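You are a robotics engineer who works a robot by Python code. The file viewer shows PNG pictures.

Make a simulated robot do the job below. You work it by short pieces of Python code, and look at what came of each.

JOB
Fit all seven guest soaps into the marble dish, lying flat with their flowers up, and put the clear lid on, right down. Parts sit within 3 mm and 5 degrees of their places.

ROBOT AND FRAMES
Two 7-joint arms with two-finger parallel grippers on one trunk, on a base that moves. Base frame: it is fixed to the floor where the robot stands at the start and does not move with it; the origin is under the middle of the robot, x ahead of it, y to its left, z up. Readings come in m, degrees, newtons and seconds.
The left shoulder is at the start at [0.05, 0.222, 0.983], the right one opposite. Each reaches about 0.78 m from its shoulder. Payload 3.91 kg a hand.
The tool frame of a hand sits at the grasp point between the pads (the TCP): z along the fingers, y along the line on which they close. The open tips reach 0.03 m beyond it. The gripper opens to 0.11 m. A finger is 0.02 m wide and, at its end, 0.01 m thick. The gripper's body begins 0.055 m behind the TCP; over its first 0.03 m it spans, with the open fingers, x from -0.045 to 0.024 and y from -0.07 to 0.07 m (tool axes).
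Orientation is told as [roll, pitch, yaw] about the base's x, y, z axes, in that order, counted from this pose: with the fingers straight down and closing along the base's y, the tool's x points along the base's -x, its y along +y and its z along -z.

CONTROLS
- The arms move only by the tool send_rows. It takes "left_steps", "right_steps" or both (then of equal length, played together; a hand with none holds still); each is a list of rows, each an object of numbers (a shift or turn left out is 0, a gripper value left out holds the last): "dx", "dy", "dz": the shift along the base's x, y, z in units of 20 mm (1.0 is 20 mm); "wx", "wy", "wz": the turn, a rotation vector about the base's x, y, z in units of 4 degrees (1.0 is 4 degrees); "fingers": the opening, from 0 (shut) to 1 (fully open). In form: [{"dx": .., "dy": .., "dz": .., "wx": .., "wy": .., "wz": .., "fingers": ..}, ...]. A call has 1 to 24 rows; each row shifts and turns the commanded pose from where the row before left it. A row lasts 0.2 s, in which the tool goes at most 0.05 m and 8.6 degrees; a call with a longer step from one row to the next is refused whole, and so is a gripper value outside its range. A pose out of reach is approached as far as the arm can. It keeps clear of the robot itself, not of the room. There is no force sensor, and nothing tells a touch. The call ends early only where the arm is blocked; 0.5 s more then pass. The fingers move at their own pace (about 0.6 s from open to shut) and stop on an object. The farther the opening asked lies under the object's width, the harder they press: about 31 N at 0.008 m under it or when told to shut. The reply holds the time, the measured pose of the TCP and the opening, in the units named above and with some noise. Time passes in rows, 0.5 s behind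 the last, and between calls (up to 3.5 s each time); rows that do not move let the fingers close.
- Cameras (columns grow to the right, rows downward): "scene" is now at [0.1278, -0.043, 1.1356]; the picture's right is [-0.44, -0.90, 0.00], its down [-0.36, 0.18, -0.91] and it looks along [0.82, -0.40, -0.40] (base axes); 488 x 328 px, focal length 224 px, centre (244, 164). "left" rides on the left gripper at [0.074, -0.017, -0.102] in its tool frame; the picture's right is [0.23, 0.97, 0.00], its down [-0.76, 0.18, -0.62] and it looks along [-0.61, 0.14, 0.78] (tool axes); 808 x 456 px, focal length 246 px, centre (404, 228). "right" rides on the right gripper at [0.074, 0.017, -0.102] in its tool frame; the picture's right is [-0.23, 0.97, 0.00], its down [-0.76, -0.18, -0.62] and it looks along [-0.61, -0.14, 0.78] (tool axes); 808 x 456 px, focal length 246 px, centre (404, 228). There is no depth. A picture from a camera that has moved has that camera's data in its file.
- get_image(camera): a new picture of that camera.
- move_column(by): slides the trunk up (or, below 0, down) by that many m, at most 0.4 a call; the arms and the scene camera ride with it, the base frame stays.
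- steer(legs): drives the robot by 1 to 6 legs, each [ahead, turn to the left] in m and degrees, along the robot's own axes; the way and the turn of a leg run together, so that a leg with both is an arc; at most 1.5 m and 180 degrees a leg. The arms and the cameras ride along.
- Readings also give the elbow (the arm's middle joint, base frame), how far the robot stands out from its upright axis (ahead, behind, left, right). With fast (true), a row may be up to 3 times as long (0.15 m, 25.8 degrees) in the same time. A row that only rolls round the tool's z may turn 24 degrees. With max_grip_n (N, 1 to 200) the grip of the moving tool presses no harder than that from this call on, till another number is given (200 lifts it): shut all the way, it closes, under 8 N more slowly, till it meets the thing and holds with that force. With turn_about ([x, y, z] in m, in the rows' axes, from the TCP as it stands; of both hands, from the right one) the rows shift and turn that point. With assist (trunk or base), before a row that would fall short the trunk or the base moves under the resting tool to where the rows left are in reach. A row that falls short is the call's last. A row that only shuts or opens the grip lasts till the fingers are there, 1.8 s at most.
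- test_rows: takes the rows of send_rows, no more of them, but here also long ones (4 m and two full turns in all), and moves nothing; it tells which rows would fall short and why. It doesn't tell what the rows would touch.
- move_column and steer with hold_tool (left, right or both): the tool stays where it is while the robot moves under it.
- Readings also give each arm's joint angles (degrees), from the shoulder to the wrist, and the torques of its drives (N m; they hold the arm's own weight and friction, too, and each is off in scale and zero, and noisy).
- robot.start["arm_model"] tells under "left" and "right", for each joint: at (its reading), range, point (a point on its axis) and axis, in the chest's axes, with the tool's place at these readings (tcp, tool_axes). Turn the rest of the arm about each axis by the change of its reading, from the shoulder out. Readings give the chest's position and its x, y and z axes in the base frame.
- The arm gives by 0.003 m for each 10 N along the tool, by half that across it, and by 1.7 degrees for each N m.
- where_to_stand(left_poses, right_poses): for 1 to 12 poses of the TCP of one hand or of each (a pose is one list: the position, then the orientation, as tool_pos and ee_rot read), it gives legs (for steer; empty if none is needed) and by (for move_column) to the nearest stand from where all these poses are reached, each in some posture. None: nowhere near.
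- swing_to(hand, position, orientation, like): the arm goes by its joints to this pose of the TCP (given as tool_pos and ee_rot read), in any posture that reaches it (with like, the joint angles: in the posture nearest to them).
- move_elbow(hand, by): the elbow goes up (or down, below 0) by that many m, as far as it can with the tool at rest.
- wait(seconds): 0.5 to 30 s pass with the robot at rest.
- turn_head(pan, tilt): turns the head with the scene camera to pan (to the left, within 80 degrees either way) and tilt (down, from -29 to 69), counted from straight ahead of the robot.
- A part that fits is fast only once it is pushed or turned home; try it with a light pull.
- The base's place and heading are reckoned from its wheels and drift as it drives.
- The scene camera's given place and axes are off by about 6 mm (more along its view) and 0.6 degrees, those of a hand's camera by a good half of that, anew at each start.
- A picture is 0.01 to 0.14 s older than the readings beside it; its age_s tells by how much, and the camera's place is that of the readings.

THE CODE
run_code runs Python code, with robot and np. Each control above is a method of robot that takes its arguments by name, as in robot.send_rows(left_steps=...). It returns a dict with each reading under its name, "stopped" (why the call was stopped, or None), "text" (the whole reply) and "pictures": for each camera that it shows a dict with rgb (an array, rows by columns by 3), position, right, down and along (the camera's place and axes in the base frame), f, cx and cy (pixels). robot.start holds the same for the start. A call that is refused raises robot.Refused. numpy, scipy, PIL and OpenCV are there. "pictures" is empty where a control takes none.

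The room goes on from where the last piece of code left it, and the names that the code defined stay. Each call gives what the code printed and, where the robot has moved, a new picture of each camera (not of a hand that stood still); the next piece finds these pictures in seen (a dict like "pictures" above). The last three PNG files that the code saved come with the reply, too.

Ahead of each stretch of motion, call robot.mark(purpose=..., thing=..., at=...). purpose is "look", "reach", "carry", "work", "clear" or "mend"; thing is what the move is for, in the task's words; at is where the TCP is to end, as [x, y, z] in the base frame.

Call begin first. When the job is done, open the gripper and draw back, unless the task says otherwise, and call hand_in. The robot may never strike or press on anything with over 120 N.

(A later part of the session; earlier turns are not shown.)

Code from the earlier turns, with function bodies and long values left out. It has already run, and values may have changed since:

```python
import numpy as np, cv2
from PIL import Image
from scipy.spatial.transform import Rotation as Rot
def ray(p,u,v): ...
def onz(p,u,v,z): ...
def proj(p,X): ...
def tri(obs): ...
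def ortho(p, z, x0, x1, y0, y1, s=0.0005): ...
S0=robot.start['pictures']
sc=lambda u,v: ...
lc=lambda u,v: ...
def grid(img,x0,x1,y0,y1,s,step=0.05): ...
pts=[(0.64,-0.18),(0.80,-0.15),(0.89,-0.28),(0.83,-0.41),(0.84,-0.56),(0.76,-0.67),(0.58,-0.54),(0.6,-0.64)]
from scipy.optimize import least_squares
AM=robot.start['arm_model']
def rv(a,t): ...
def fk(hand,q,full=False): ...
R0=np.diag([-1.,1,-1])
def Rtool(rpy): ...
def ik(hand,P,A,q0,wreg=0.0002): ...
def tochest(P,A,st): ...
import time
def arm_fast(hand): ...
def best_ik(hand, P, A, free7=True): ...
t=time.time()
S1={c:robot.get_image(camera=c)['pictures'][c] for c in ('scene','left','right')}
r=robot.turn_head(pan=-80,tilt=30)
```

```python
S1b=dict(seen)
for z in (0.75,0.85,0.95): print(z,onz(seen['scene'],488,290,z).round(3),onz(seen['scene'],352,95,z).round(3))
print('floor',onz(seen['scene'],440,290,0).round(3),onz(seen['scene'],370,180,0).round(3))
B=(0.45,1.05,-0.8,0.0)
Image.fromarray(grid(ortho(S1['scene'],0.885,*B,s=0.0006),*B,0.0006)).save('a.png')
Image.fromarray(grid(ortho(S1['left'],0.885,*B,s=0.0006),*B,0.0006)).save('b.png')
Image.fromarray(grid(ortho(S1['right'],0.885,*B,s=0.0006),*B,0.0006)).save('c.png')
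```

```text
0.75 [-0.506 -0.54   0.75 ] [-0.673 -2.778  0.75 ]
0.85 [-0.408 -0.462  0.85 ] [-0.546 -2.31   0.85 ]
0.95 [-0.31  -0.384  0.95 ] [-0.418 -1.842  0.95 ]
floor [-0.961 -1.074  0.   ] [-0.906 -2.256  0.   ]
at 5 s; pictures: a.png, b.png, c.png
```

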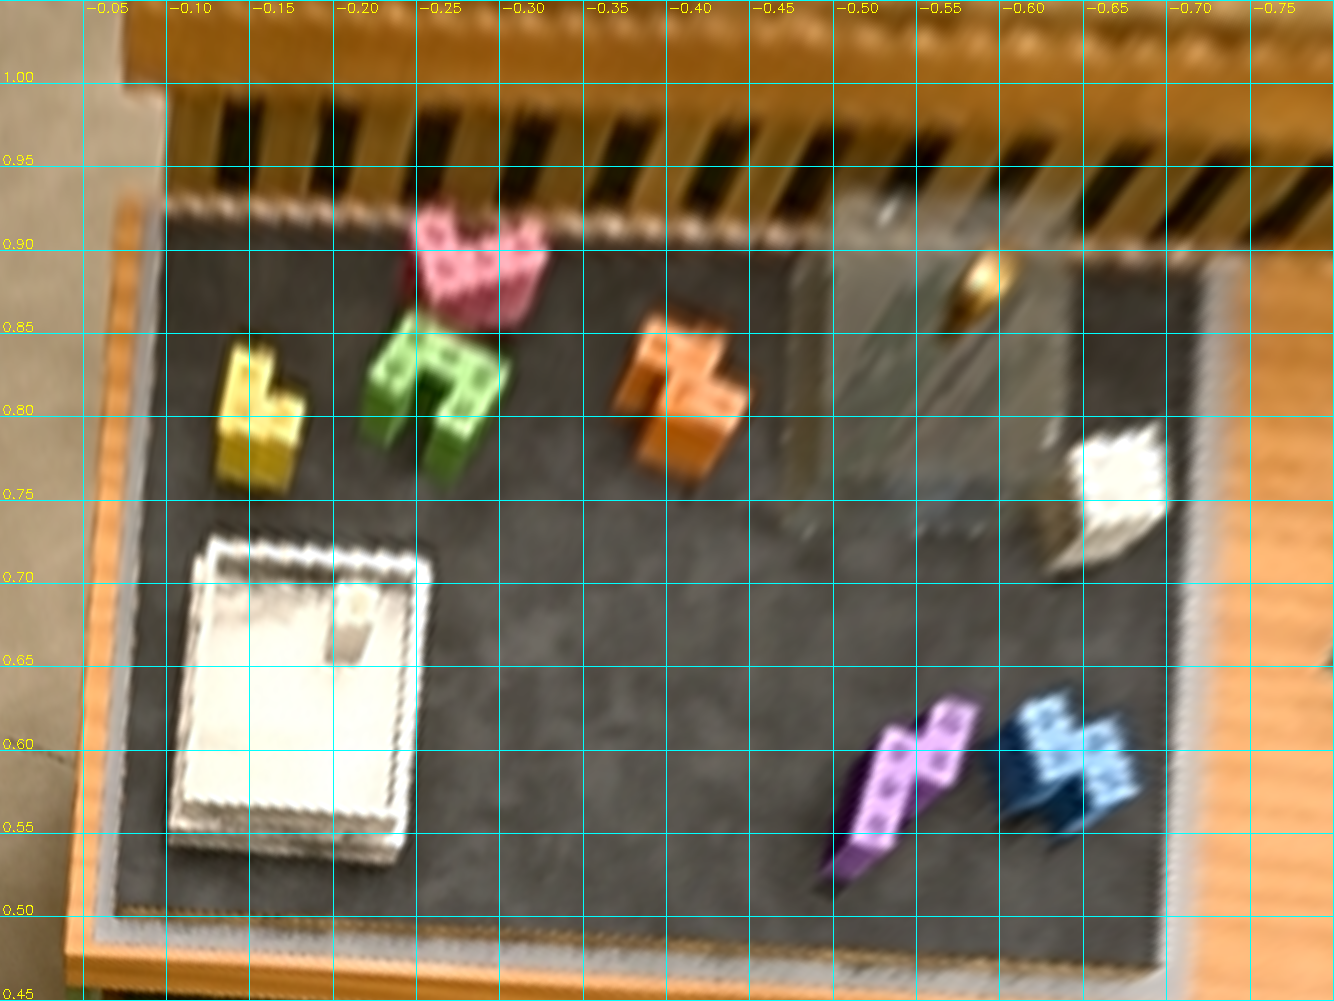

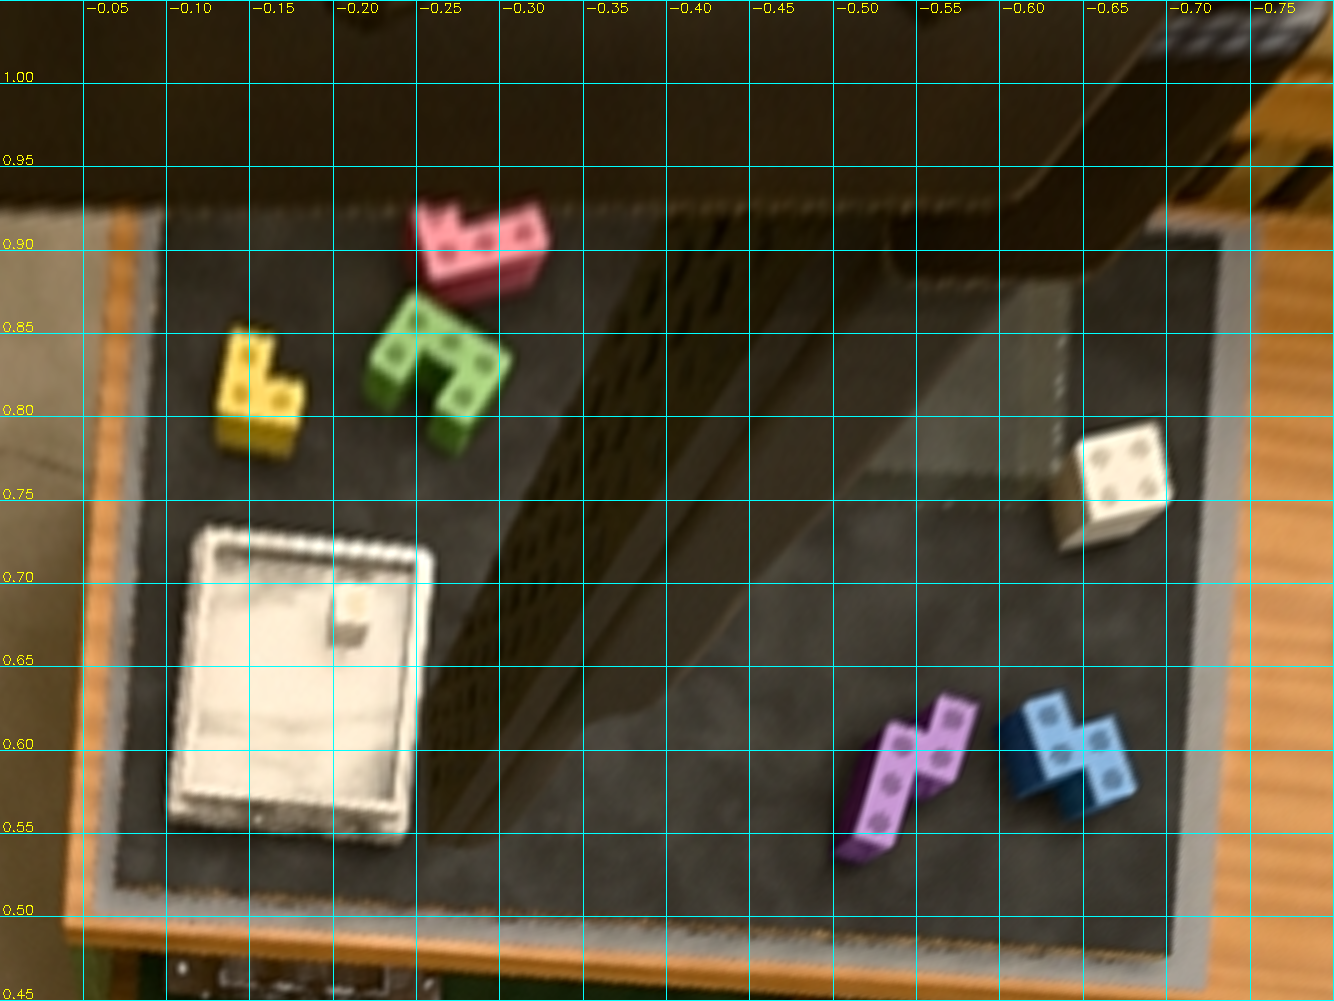

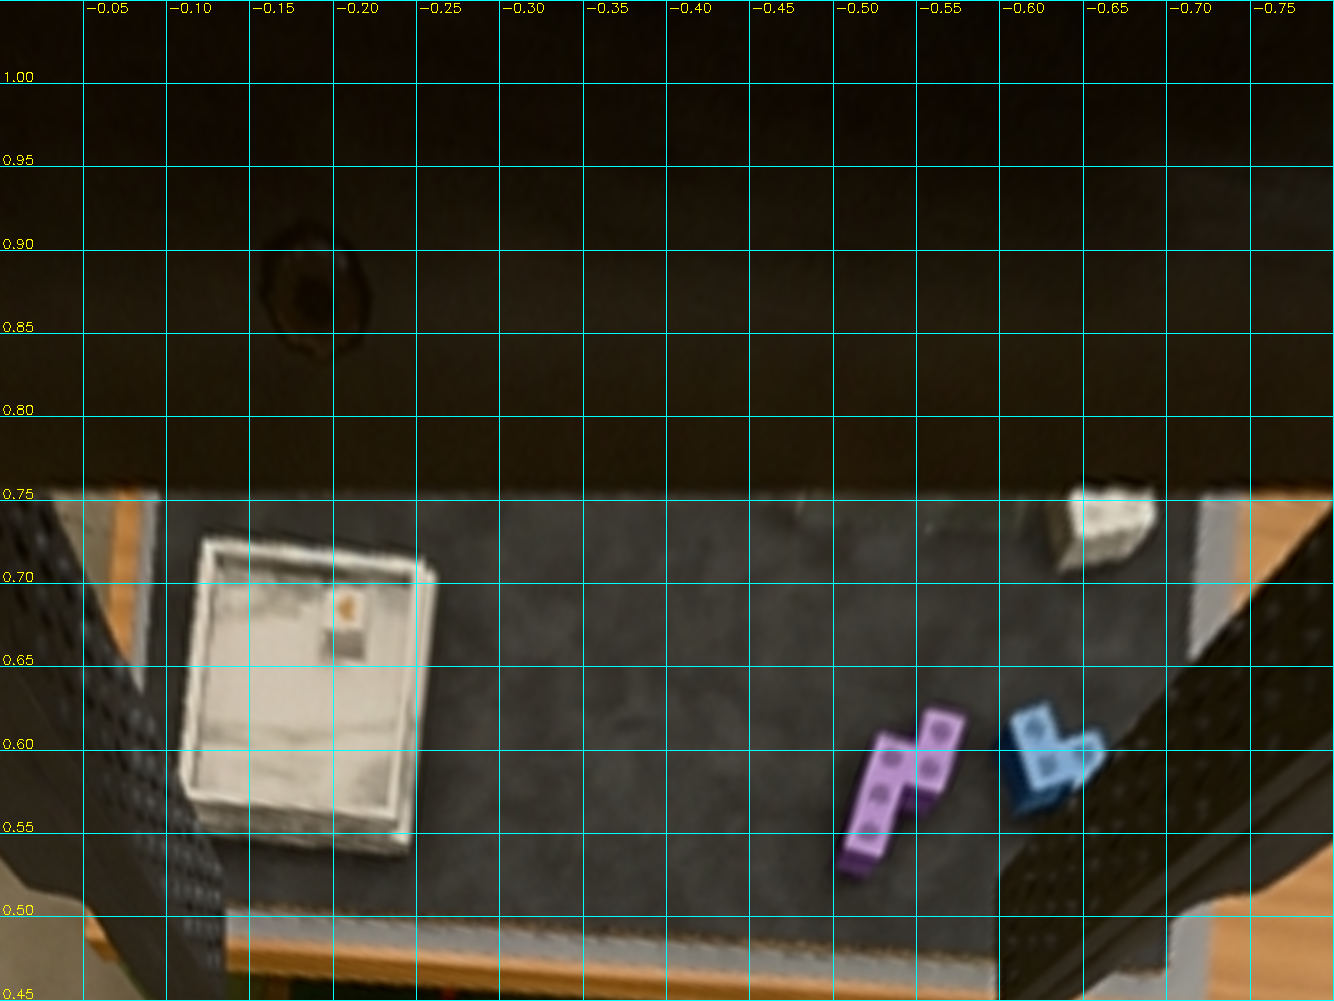

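```python
SH={'yellow':['X.','XX'],'green':['XXX','X.X'],'pink':['X..','XXX'],'orange':['XX.','.XX'],'purple':['.X','XX','X.','X.'],'blue':['X.','XX','.X'],'white':['XX','XX']}
# cell (row,col) -> local (x,y)=(-row,-col) in pitches
CELLS={k:np.array([(-r,-c) for r,row in enumerate(v) for c,ch in enumerate(row) if ch=='X'],float) for k,v in SH.items()}
def rotk(c,k):
    for _ in range(k%4): c=np.stack([-c[:,1],c[:,0]],1)
    return c
board={(-r,-c) for r in range(6) for c in range(5)}-{(-1,-3)}
PL={}
for n,c in CELLS.items():
    s={}
    for k in range(4):
        ck=rotk(c,k).astype(int)
        for dx in range(-10,5):
            for dy in range(-10,5):
                cs=frozenset((a+dx,b+dy) for a,b in ck)
                if cs<=board and cs not in s: s[cs]=(k,dx,dy)
    PL[n]=s
sols=[]
def solve(free,left,cur):
    if not left: sols.append(dict(cur)); return
    c=max(free)
    for n in left:
        for cs,v in PL[n].items():
            if c in cs and cs<=free:
                cur[n]=(cs,v); solve(free-cs,[m for m in left if m!=n],cur); del cur[n]
solve(frozenset(board),list(SH),{})
print(len(sols))
L={'yellow':'Y','green':'G','pink':'K','orange':'O','purple':'P','blue':'B','white':'W'}
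for s in sols:
    for r in range(6): print(' '.join(next((L[n] for n in s if (-r,-c) in s[n][0]),'#') for c in range(5)))
    print({n:s[n][1] for n in s})
# bench behind the counter
for nm,a,b in [('backrest top left',(424/3,267/3),None)]: pass
Image.fromarray(S1['scene']['rgb']).resize((1464,984),Image.LANCZOS).save('a.png')
```

```text
1
W W Y Y P
W W Y # P
G G G P P
G O G P K
O O B B K
O B B K K
{'white': (0, 0, 0), 'yellow': (3, 0, -3), 'purple': (2, -3, -4), 'green': (0, -2, 0), 'orange': (1, -5, 0), 'pink': (1, -5, -3), 'blue': (1, -5, -1)}
at 5 s; pictures: a.png
```

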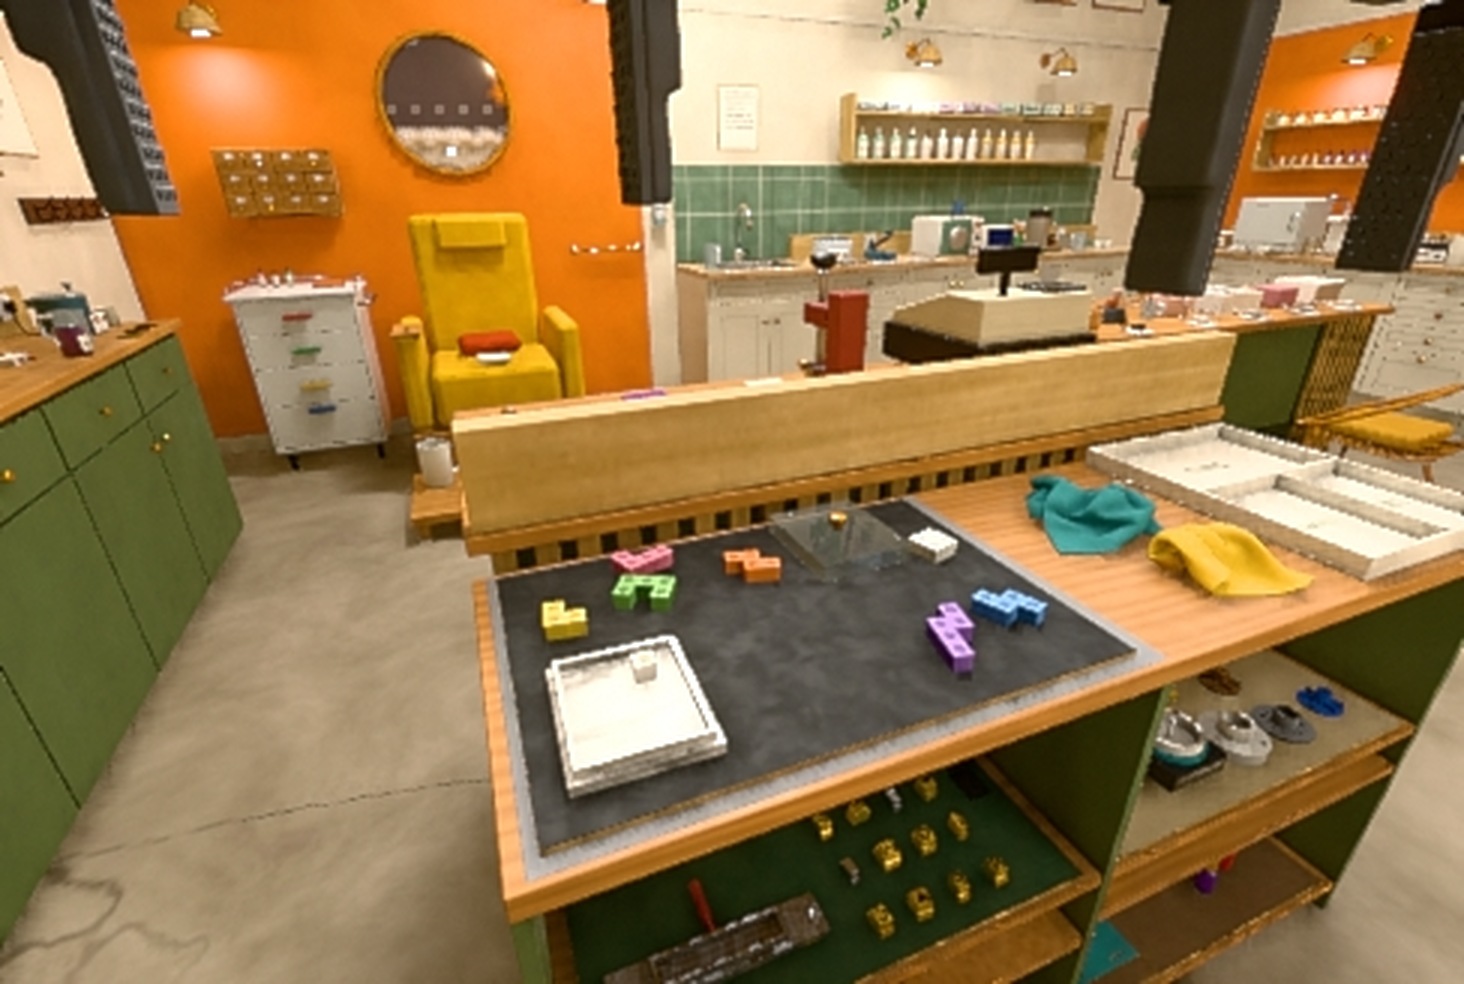

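```python
SOL={n:sols[0][n][1] for n in SH}
print('board top L',tri([(S0['scene'],424/3,267/3),(S1['scene'],456/3,427/3)]))
print('board low L',tri([(S0['scene'],442/3,398/3),(S1['scene'],466/3,538/3)]))
print('corner',tri([(S0['scene'],462/3,694/3),(S1['scene'],506/3,897/3),(S0['left'],394.3,195.5),(S1['left'],397,153)]))
for p,uv in [(S1['right'],(466,97)),(S1['right'],(331,120)),(S1['right'],(211,140)),(S1['left'],(396,93))]:
    print('foot',onz(p,*uv,0).round(3))
for uv in [(400,175),(300,189),(150,210)]: print('edge',onz(S1['right'],*uv,0.83).round(3))
for uv in [(397,150),(250,98),(100,50)]: print('edge',onz(S1['left'],*uv,0.83).round(3))
Image.fromarray(S1['right']['rgb']).crop((150,60,550,285)).resize((1600,900),Image.LANCZOS).save('a.png')
```

```text
board top L (array([ 1.03138547, -0.08546228,  1.05778578]), [np.float64(0.002298468594150113), np.float64(0.0022984685941500934)])
board low L (array([ 1.02374221, -0.07630355,  0.9021478 ]), [np.float64(0.0006561467943721199), np.float64(0.0006561467943721612)])
corner (array([ 0.50771821, -0.0378597 ,  0.84797268]), [np.float64(0.0020900712785205315), np.float64(0.002400684576842883), np.float64(0.003756005442602278), np.float64(0.002967209066559922)])
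foot [ 0.522 -0.038  0.   ]
foot [ 0.467 -0.773  0.   ]
foot [ 0.41  -1.497  0.   ]
foot [ 0.521 -0.06   0.   ]
edge [ 0.478 -0.372  0.83 ]
edge [ 0.455 -0.656  0.83 ]
edge [ 0.418 -1.126  0.83 ]
edge [ 0.504 -0.038  0.83 ]
edge [ 0.462 -0.395  0.83 ]
edge [ 0.438 -0.688  0.83 ]
at 5 s; pictures: a.png
```

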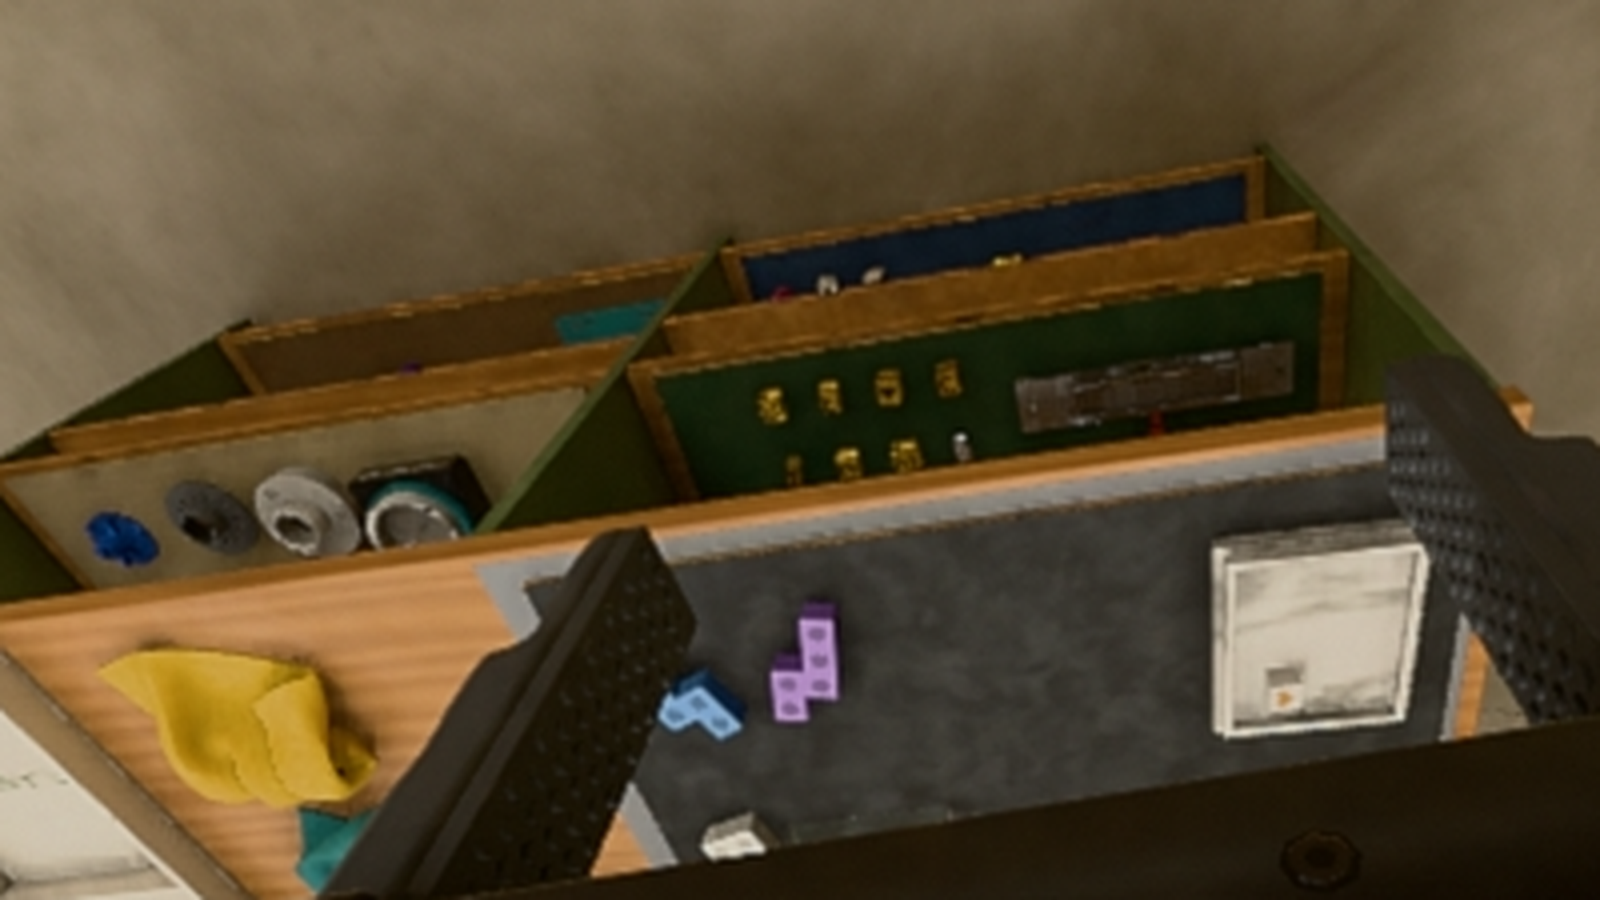

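```python
robot.mark(purpose="reach",thing="guest soaps (stand beside the counter)",at=[0.56,-0.27,1.337])
r=robot.steer(legs=[[0,-61.4],[0.321,0],[0,113.4]]); print(r['text'])
r=robot.turn_head(pan=-60,tilt=42); print(r['text'])
```

```text
time_s: 14.3
left_tool_pos: [0.4025, -0.0359, 1.3624]
left_ee_rot: [0.0, 0.0, 53.9]
left_gripper_width: 0.1101
left_joint angles: [142.9, -6.0, -90.9, 50.5, -41.9, 115.6, -112.3]
left_joint torques: [9.53, 3.58, 3.29, -3.18, 0.06, 0.07, 0.04]
left_elbow: [0.1531, 0.0116, 1.4142]
right_tool_pos: [0.5605, -0.2485, 1.3361]
right_ee_rot: [-0.1, 0.0, 53.8]
right_gripper_width: 0.1097
right_joint angles: [8.0, 131.9, 34.4, 98.4, -35.9, 115.5, -147.7]
right_joint torques: [2.92, 7.24, 3.51, -5.32, 0.13, -0.01, -0.03]
right_elbow: [0.5313, -0.4977, 1.3857]
trunk travel left (down, up): [-0.423, 0.06]
robot x, y, heading: [0.1607, -0.2702, 54.1]
stands out: [0.381, 0.293, 0.293, 0.51]
chest position: [0.1562, -0.2723, 1.1804]
chest axes: [[0.5893, 0.8079, 0.0001], [-0.8079, 0.5893, 0.0001], [0.0, -0.0001, 1.0]]
head pan, tilt: [-80.0, 29.9]
time_s: 15.5
left_tool_pos: [0.4024, -0.0356, 1.3624]
left_ee_rot: [0.1, 0.1, 54.1]
left_gripper_width: 0.1101
left_joint angles: [142.9, -6.0, -91.0, 50.5, -41.9, 115.6, -112.3]
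left_joint torques: [9.34, 4.34, 3.06, -2.66, 0.12, 0.04, 0.01]
left_elbow: [0.1531, 0.0116, 1.4142]
right_tool_pos: [0.5604, -0.2483, 1.3362]
right_ee_rot: [-0.1, 0.0, 53.8]
right_gripper_width: 0.1097
right_joint angles: [8.0, 131.9, 34.4, 98.4, -35.9, 115.4, -147.7]
right_joint torques: [2.7, 7.92, 3.4, -5.38, 0.12, 0.0, -0.05]
right_elbow: [0.5313, -0.4977, 1.3857]
trunk travel left (down, up): [-0.423, 0.06]
robot x, y, heading: [0.1607, -0.2702, 54.1]
stands out: [0.382, 0.293, 0.293, 0.51]
chest position: [0.1561, -0.2722, 1.1804]
chest axes: [[0.5891, 0.808, 0.0], [-0.808, 0.5891, 0.0], [0.0, 0.0, 1.0]]
head pan, tilt: [-60.1, 41.9]
at 16 s; pictures: scene, right, left
```

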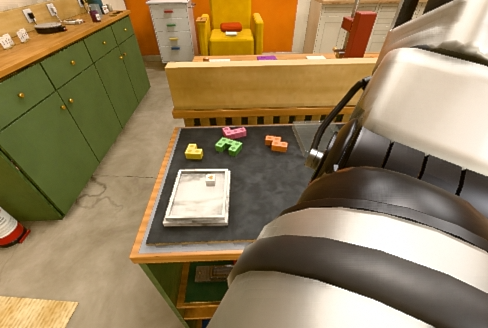

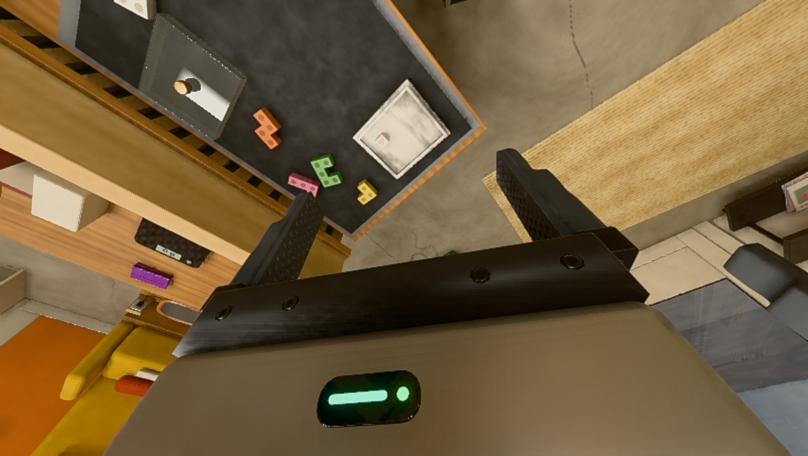

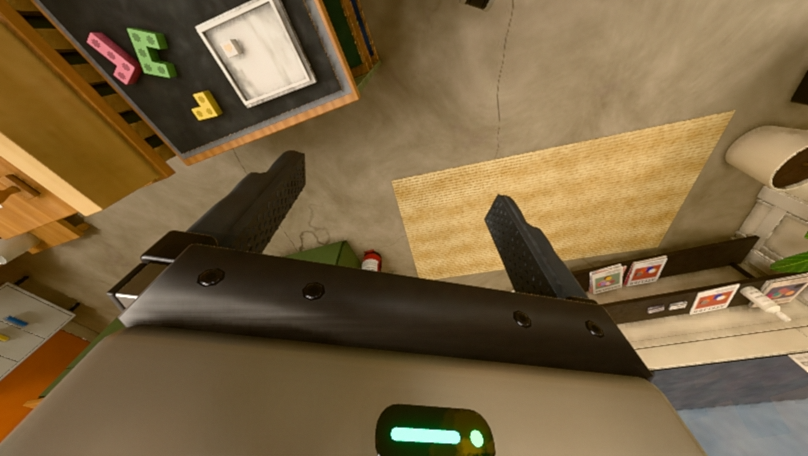

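```python
rs=[robot.get_image(camera='right') for i in range(8)]
print(rs[0]['text']); print(rs[0].keys())
for r in rs:
    p=r['pictures']['right']; print(r.get('time_s'),p['position'],p['along'],p['right'],r.get('right_tool_pos'),r.get('right_ee_rot'))
ims=np.array([r['pictures']['right']['rgb'] for r in rs]).astype(float); print(ims.std(0).mean())
S2=dict(seen)
B=(0.45,1.05,-0.8,0.0)
Image.fromarray(grid(ortho(S2['right'],0.885,*B,s=0.0006),*B,0.0006)).save('a.png')
Image.fromarray(grid(ortho(S2['left'],0.885,*B,s=0.0006),*B,0.0006)).save('b.png')
```

```text
taken
dict_keys(['stopped', 'text', 'taken', 'pictures'])
None [ 0.5033 -0.2965  1.4387] [ 0.4718  0.4073 -0.782 ] [-0.6527  0.7575  0.0008] None None
None [ 0.5033 -0.2965  1.4387] [ 0.4718  0.4073 -0.782 ] [-0.6527  0.7575  0.0008] None None
None [ 0.5033 -0.2965  1.4387] [ 0.4718  0.4073 -0.782 ] [-0.6527  0.7575  0.0008] None None
None [ 0.5033 -0.2965  1.4387] [ 0.4718  0.4073 -0.782 ] [-0.6527  0.7575  0.0008] None None
None [ 0.5033 -0.2965  1.4387] [ 0.4718  0.4073 -0.782 ] [-0.6527  0.7575  0.0008] None None
None [ 0.5033 -0.2965  1.4387] [ 0.4718  0.4073 -0.782 ] [-0.6527  0.7575  0.0008] None None
None [ 0.5033 -0.2965  1.4387] [ 0.4718  0.4073 -0.782 ] [-0.6527  0.7575  0.0008] None None
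None [ 0.5033 -0.2965  1.4387] [ 0.4718  0.4073 -0.782 ] [-0.6527  0.7575  0.0008] None None
4.818467432776142
at 16 s; pictures: a.png, b.png
```

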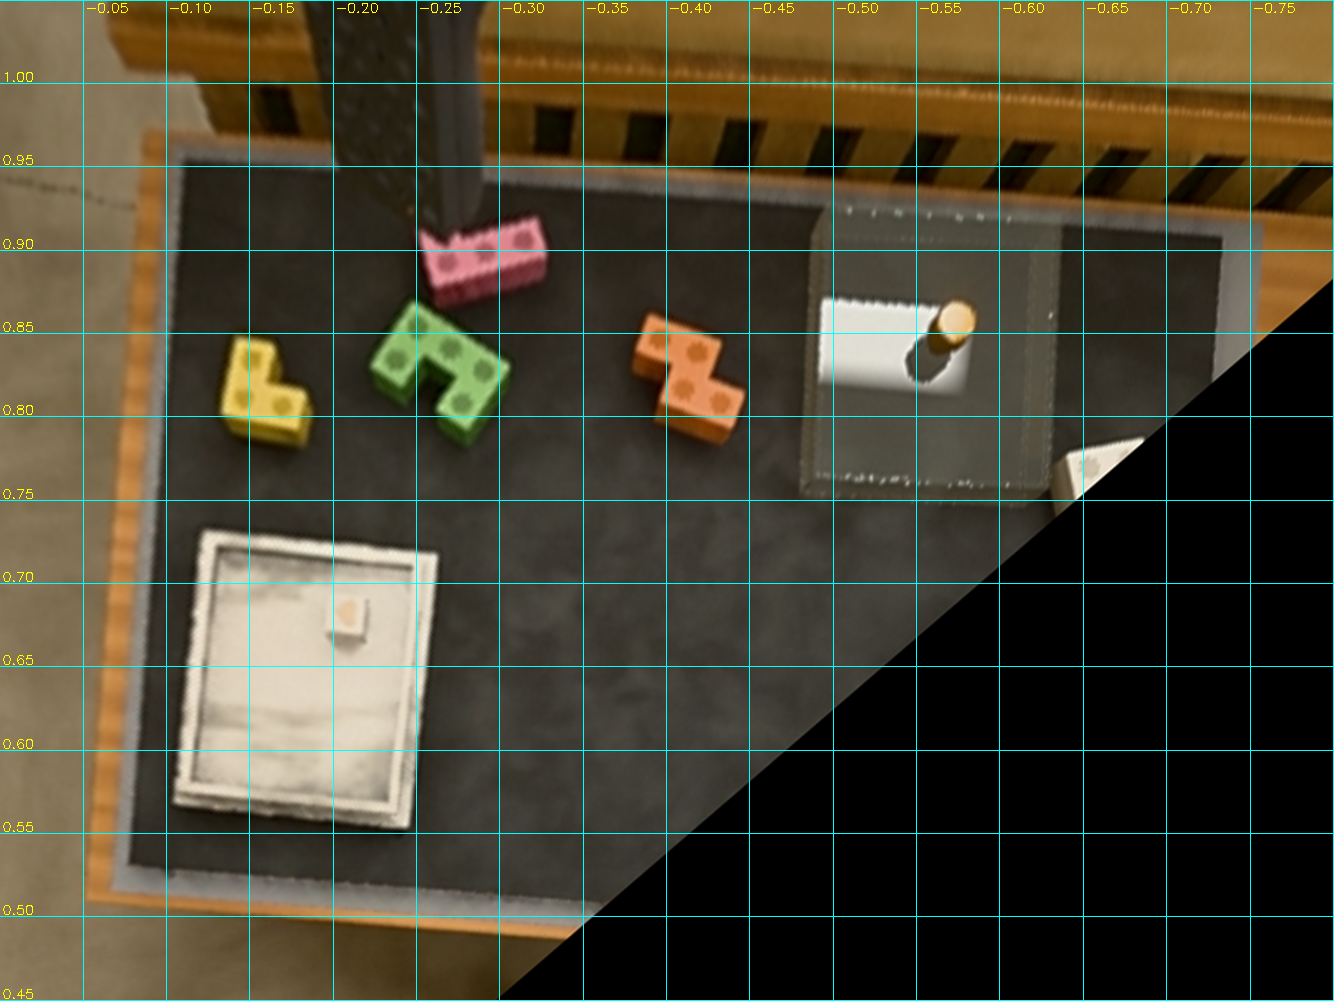

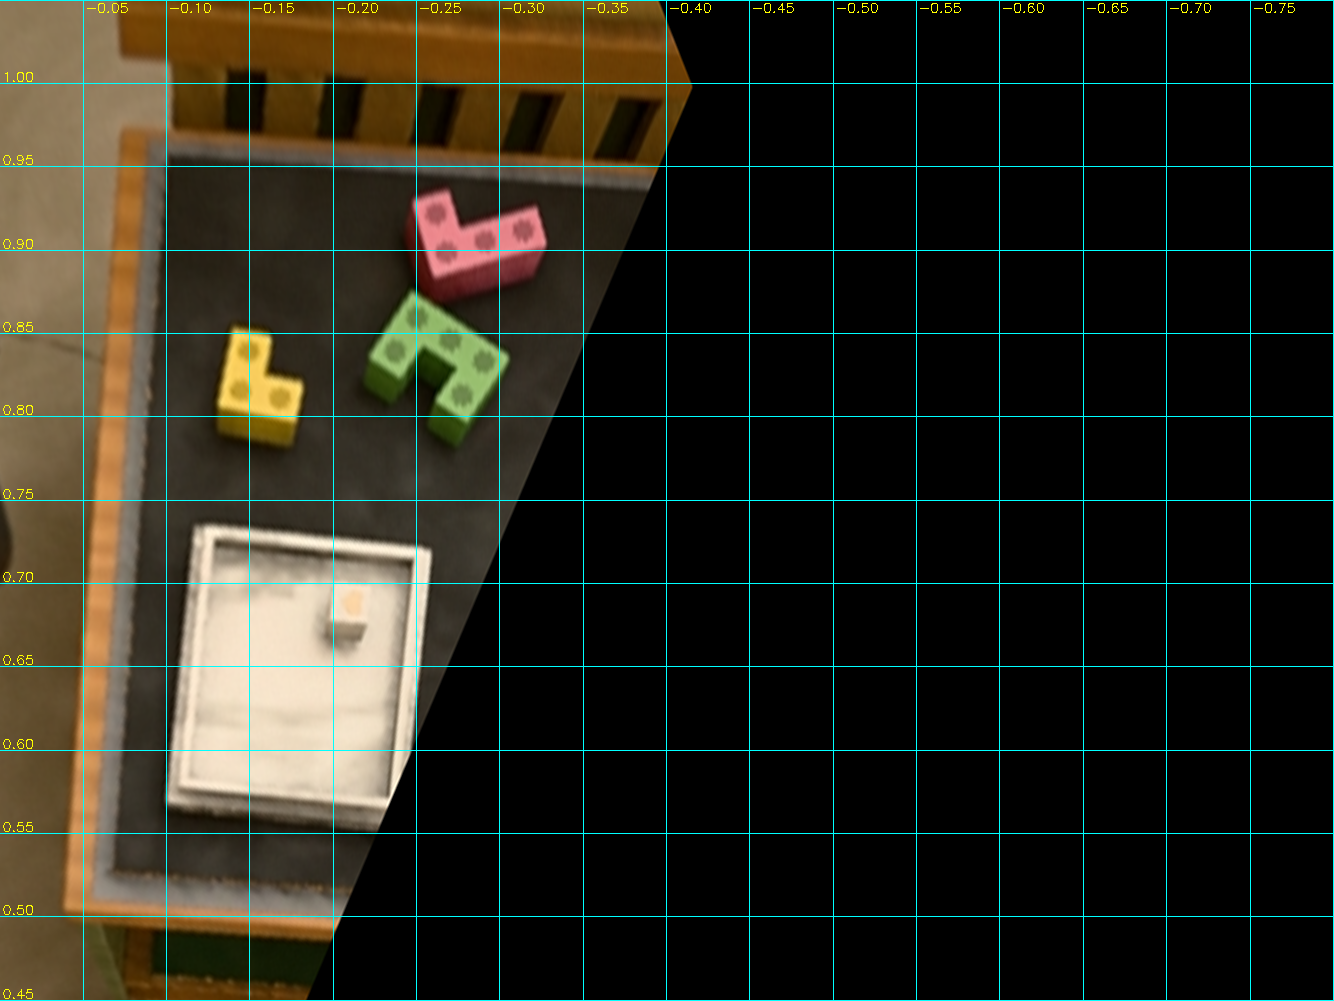

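```python
r_last=robot.send_rows.__doc__
print(r_last)
for nm,p,pos,rot in [('S0',S0['right'],[0.2574,-0.3096,1.1372],[0.1,0,0]),('S1',S1['right'],[0.2584,-0.311,1.3367],[0.1,0,0]),('S1b',S1b['right'],[0.2584,-0.311,1.337],[0.1,0,0]),('S2',S2['right'],[0.5604,-0.2483,1.3362],[-0.1,0,53.8])]:
    A=Rtool(rot); print(nm,p['position'],(A.T@(p['position']-pos)).round(4),(A.T@p['right']).round(4),(A.T@p['along']).round(4))
from scipy.interpolate import CubicSpline
CMD={'p':np.array([0.5604,-0.2484,1.3362]),'yaw':53.8,'f':1.0}
def plan(wps,vmax=0.04,wmax=16.0,fing=None,nmin=1,start=None,ease=True):
    """wps: list of (x,y,z,yaw); smooth path through them; returns rows"""
    st=start or CMD
    P=np.array([list(st['p'])+[st['yaw']]]+[list(w) for w in wps],float)
    d=np.diff(P,axis=0); seg=np.maximum(np.linalg.norm(d[:,:3],axis=1)/vmax,np.abs(d[:,3])/wmax); seg=np.maximum(seg,1e-6)
    s=np.r_[0,np.cumsum(seg)]
    from scipy.interpolate import PchipInterpolator
    F=PchipInterpolator(s,P,axis=0)
    n=max(nmin,int(np.ceil(s[-1])))
    while True:
        u=np.linspace(0,1,n+1)
        if ease and n>=4:
            w=np.minimum(1,np.minimum(np.arange(n)+1,n-np.arange(n))/2.5); u=np.r_[0,np.cumsum(w)]/w.sum()
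        Q=F(u*s[-1]); dq=np.diff(Q,axis=0)
        if np.linalg.norm(dq[:,:3],axis=1).max()<=min(vmax*1.1,0.049) and np.abs(dq[:,3]).max()<=min(wmax*1.05,8.5): break
        n+=1
    rows=[{'dx':a/0.02,'dy':b/0.02,'dz':c/0.02,'wz':w/4} for a,b,c,w in dq]
    if fing is not None:
        for r in rows: r['fingers']=float(fing)
    return rows,Q
rows,Q=plan([(0.66,-0.18,1.02,-10)],wmax=8.0,fing=0.6)
print(len(rows)); print(robot.test_rows(right_steps=rows)['text'])
```

```text
None
S0 [ 0.183  -0.2933  1.2379] [ 0.0744  0.0165 -0.1007] [-0.2302  0.9732  0.0028] [-0.6071 -0.1458  0.781 ]
S1 [ 0.1852 -0.293   1.4384] [ 0.0732  0.0182 -0.1017] [-0.2281  0.9737  0.0016] [-0.6075 -0.1436  0.7814]
S1b [ 0.1852 -0.2929  1.4388] [ 0.0732  0.0183 -0.1018] [-0.2281  0.9737  0.0017] [-0.6075 -0.1436  0.7813]
S2 [ 0.5033 -0.2965  1.4387] [ 0.0726  0.0174 -0.1025] [-0.2258  0.9741 -0.0025] [-0.6073 -0.1388  0.7822]
10
every row is in reach
at 16 s; pictures: scene
```

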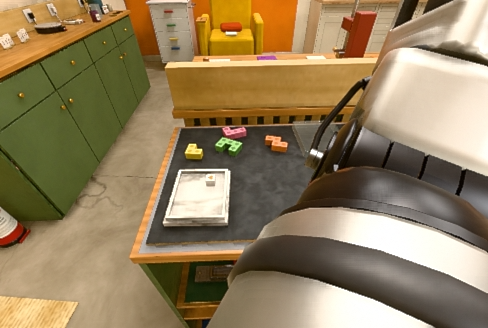

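```python
VIEWS=[]; LAST={}
def snap(cam='right',n=8):
    ps=[robot.get_image(camera=cam)['pictures'][cam] for i in range(n)]
    p=dict(ps[-1]); p['rgbf']=np.mean([q['rgb'].astype(np.float32) for q in ps],0); p['rgb']=p['rgbf'].round().astype(np.uint8)
    p['spread']=np.ptp([q['position'] for q in ps],axis=0)
    return p
def run(rows,**kw):
    global LAST
    for i in range(0,len(rows),24):
        ch=rows[i:i+24]
        r=robot.send_rows(right_steps=ch,**kw); LAST=r
        for w in ch:
            CMD['p']=CMD['p']+0.02*np.array([w.get('dx',0),w.get('dy',0),w.get('dz',0)]); CMD['yaw']+=4*w.get('wz',0)
            if 'fingers' in w: CMD['f']=w['fingers']
        if r['stopped']: print('STOPPED',r['stopped']); print(r['text']); break
    print('t',r['time_s'],'cmd',CMD['p'].round(4),round(CMD['yaw'],2),'| read',r['right_tool_pos'],r['right_ee_rot'],'w',r['right_gripper_width'],'q',r['right_joint angles'],'tq',r['right_joint torques'],'elb',r['right_elbow'],'chest',r['chest position'])
    return r
def go(wps,fing=None,vmax=0.04,wmax=8.0,nmin=1,**kw):
    rows,Q=plan(wps,vmax=vmax,wmax=wmax,fing=fing,nmin=nmin)
    return run(rows,**kw)
def view(tag):
    p=snap(); p['tag']=tag; p['cmd']=(CMD['p'].copy(),CMD['yaw']); p['tool']=(np.array(LAST['right_tool_pos']),np.array(LAST['right_ee_rot'])); p['w']=LAST['right_gripper_width']; p['q']=LAST['right_joint angles']; p['chest']=(LAST['chest position'],LAST['chest axes'])
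    VIEWS.append(p); return p
def zoom(p,box,k,fn):
    Image.fromarray(p['rgb']).crop(box).resize(((box[2]-box[0])*k,(box[3]-box[1])*k),Image.BICUBIC).save(fn)
LAST={'right_tool_pos':[0.5604,-0.2483,1.3362],'right_ee_rot':[-0.1,0,53.8],'right_gripper_width':0.1097,'right_joint angles':[8.0,131.9,34.4,98.4,-35.9,115.4,-147.7],'chest position':[0.1561,-0.2722,1.1804],'chest axes':[[0.5891,0.808,0],[-0.808,0.5891,0],[0,0,1]]}
view('high'); LEFT0=snap('left'); SC0=snap('scene')
robot.mark(purpose="reach",thing="yellow guest soap",at=[0.812,-0.146,0.905])
r=go([(0.635,-0.195,0.99,-20)],vmax=0.044)
p=view('dish0'); print(p['spread'])
zoom(p,(200,0,600,230),4,'a.png')
```

```text
t 18.2 cmd [ 0.635 -0.195  0.99 ] -20.0 | read [0.6329, -0.1949, 0.9897] [-0.1, -0.3, -20.1] w 0.1097 q [-22.5, 125.4, 4.8, 122.8, -70.6, 56.3, -70.4] tq [5.43, 7.75, 4.25, -1.98, 0.1, -0.1, -0.06] elb [0.6118, -0.4343, 1.3331] chest [0.1574, -0.2719, 1.1824]
[0. 0. 0.]
at 18 s; pictures: scene, right, a.png
```

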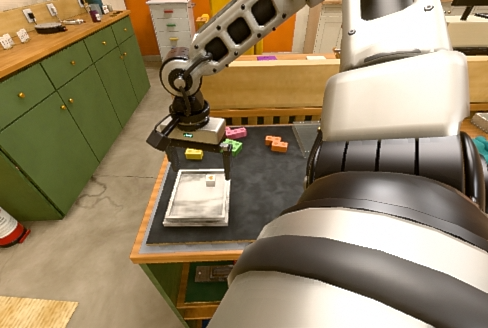

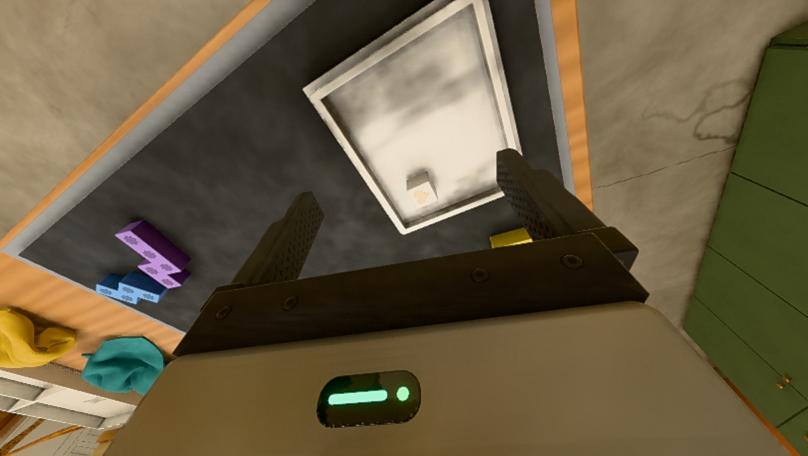

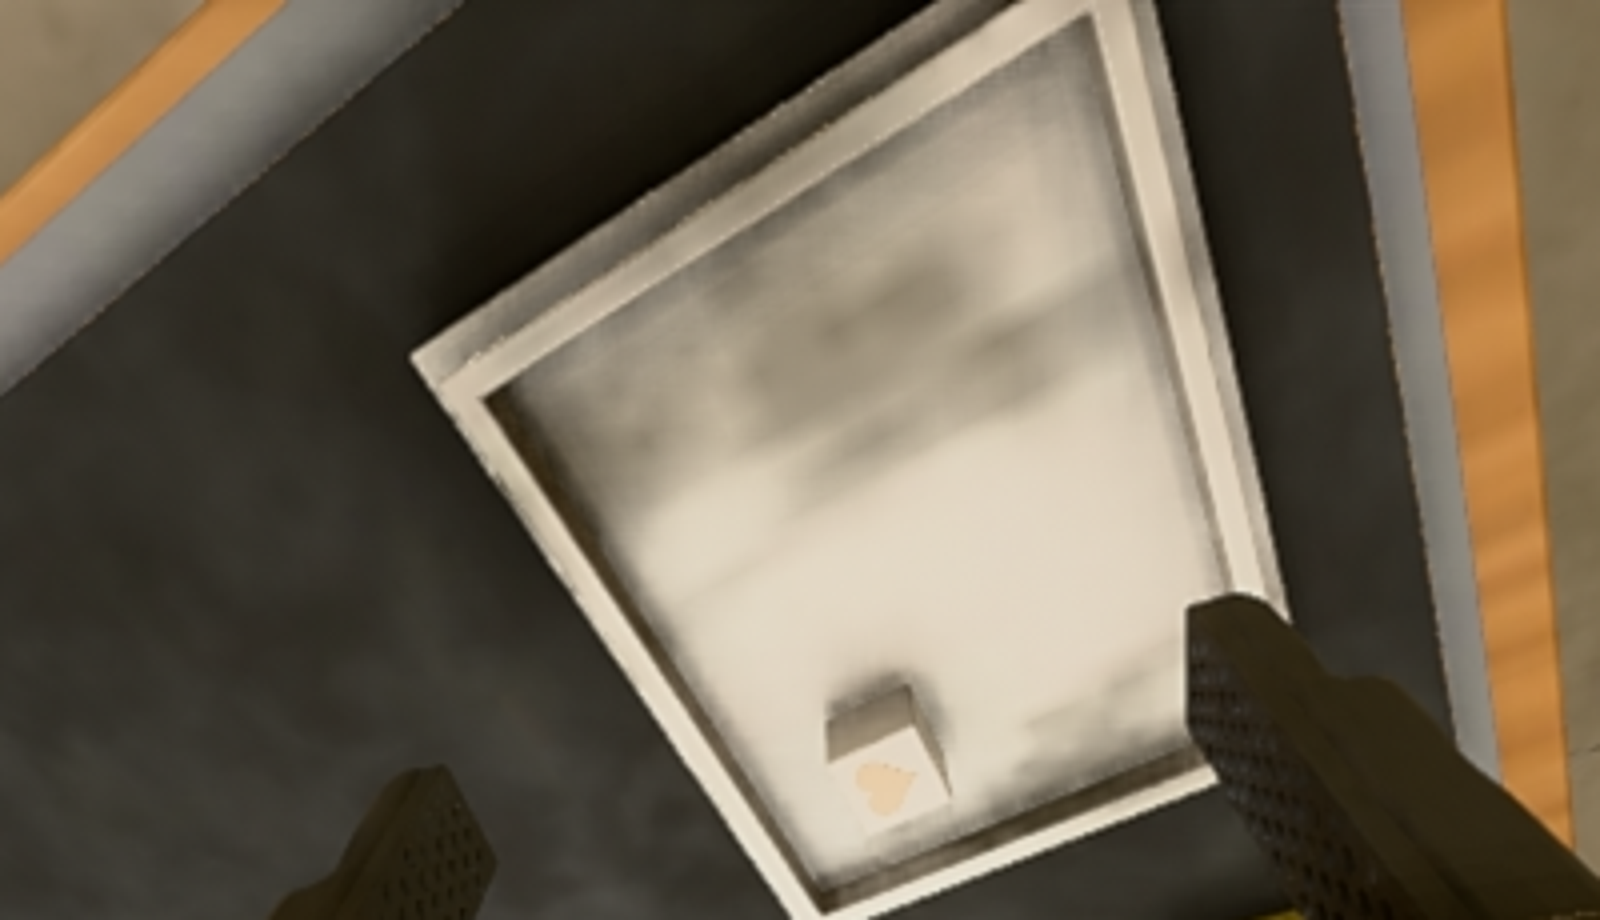

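```python
from scipy.ndimage import map_coordinates, gaussian_filter
p=VIEWS[1]; z4=lambda u,v:(p,200+u/4,v/4)
for z in (0.875,0.88,0.885):
    a,b,c=[onz(*z4(*uv),z) for uv in [(484,400),(1092,13),(823,912)]]
    print(z,a.round(4),b.round(4),c.round(4),np.linalg.norm(a-b).round(4),np.linalg.norm(a-c).round(4),np.degrees(np.arctan2(*(c-a)[1::-1])).round(2))
B=(0.53,0.76,-0.29,-0.08)
ims=[ortho(q,0.88,*B,s=0.0003) for q in (VIEWS[0],VIEWS[1],LEFT0,SC0)]
Image.fromarray(np.vstack([np.hstack([grid(i,*B,0.0003) for i in ims[:2]]),np.hstack([grid(i,*B,0.0003) for i in ims[2:]])])).save('a.png')
zoom(VIEWS[1],(60,190,220,320),8,'b.png')
zoom(LEFT0,(70,0,330,130),6,'c.png')
```

```text
0.875 [ 0.5711 -0.2314  0.875 ] [ 0.5841 -0.1076  0.875 ] [ 0.7175 -0.246   0.875 ] 0.1245 0.1471 -5.69
0.88 [ 0.5711 -0.2296  0.88  ] [ 0.5838 -0.1086  0.88  ] [ 0.7142 -0.2438  0.88  ] 0.1216 0.1437 -5.69
0.885 [ 0.5711 -0.2277  0.885 ] [ 0.5835 -0.1096  0.885 ] [ 0.7108 -0.2416  0.885 ] 0.1187 0.1403 -5.69
at 18 s; pictures: a.png, b.png, c.png
```

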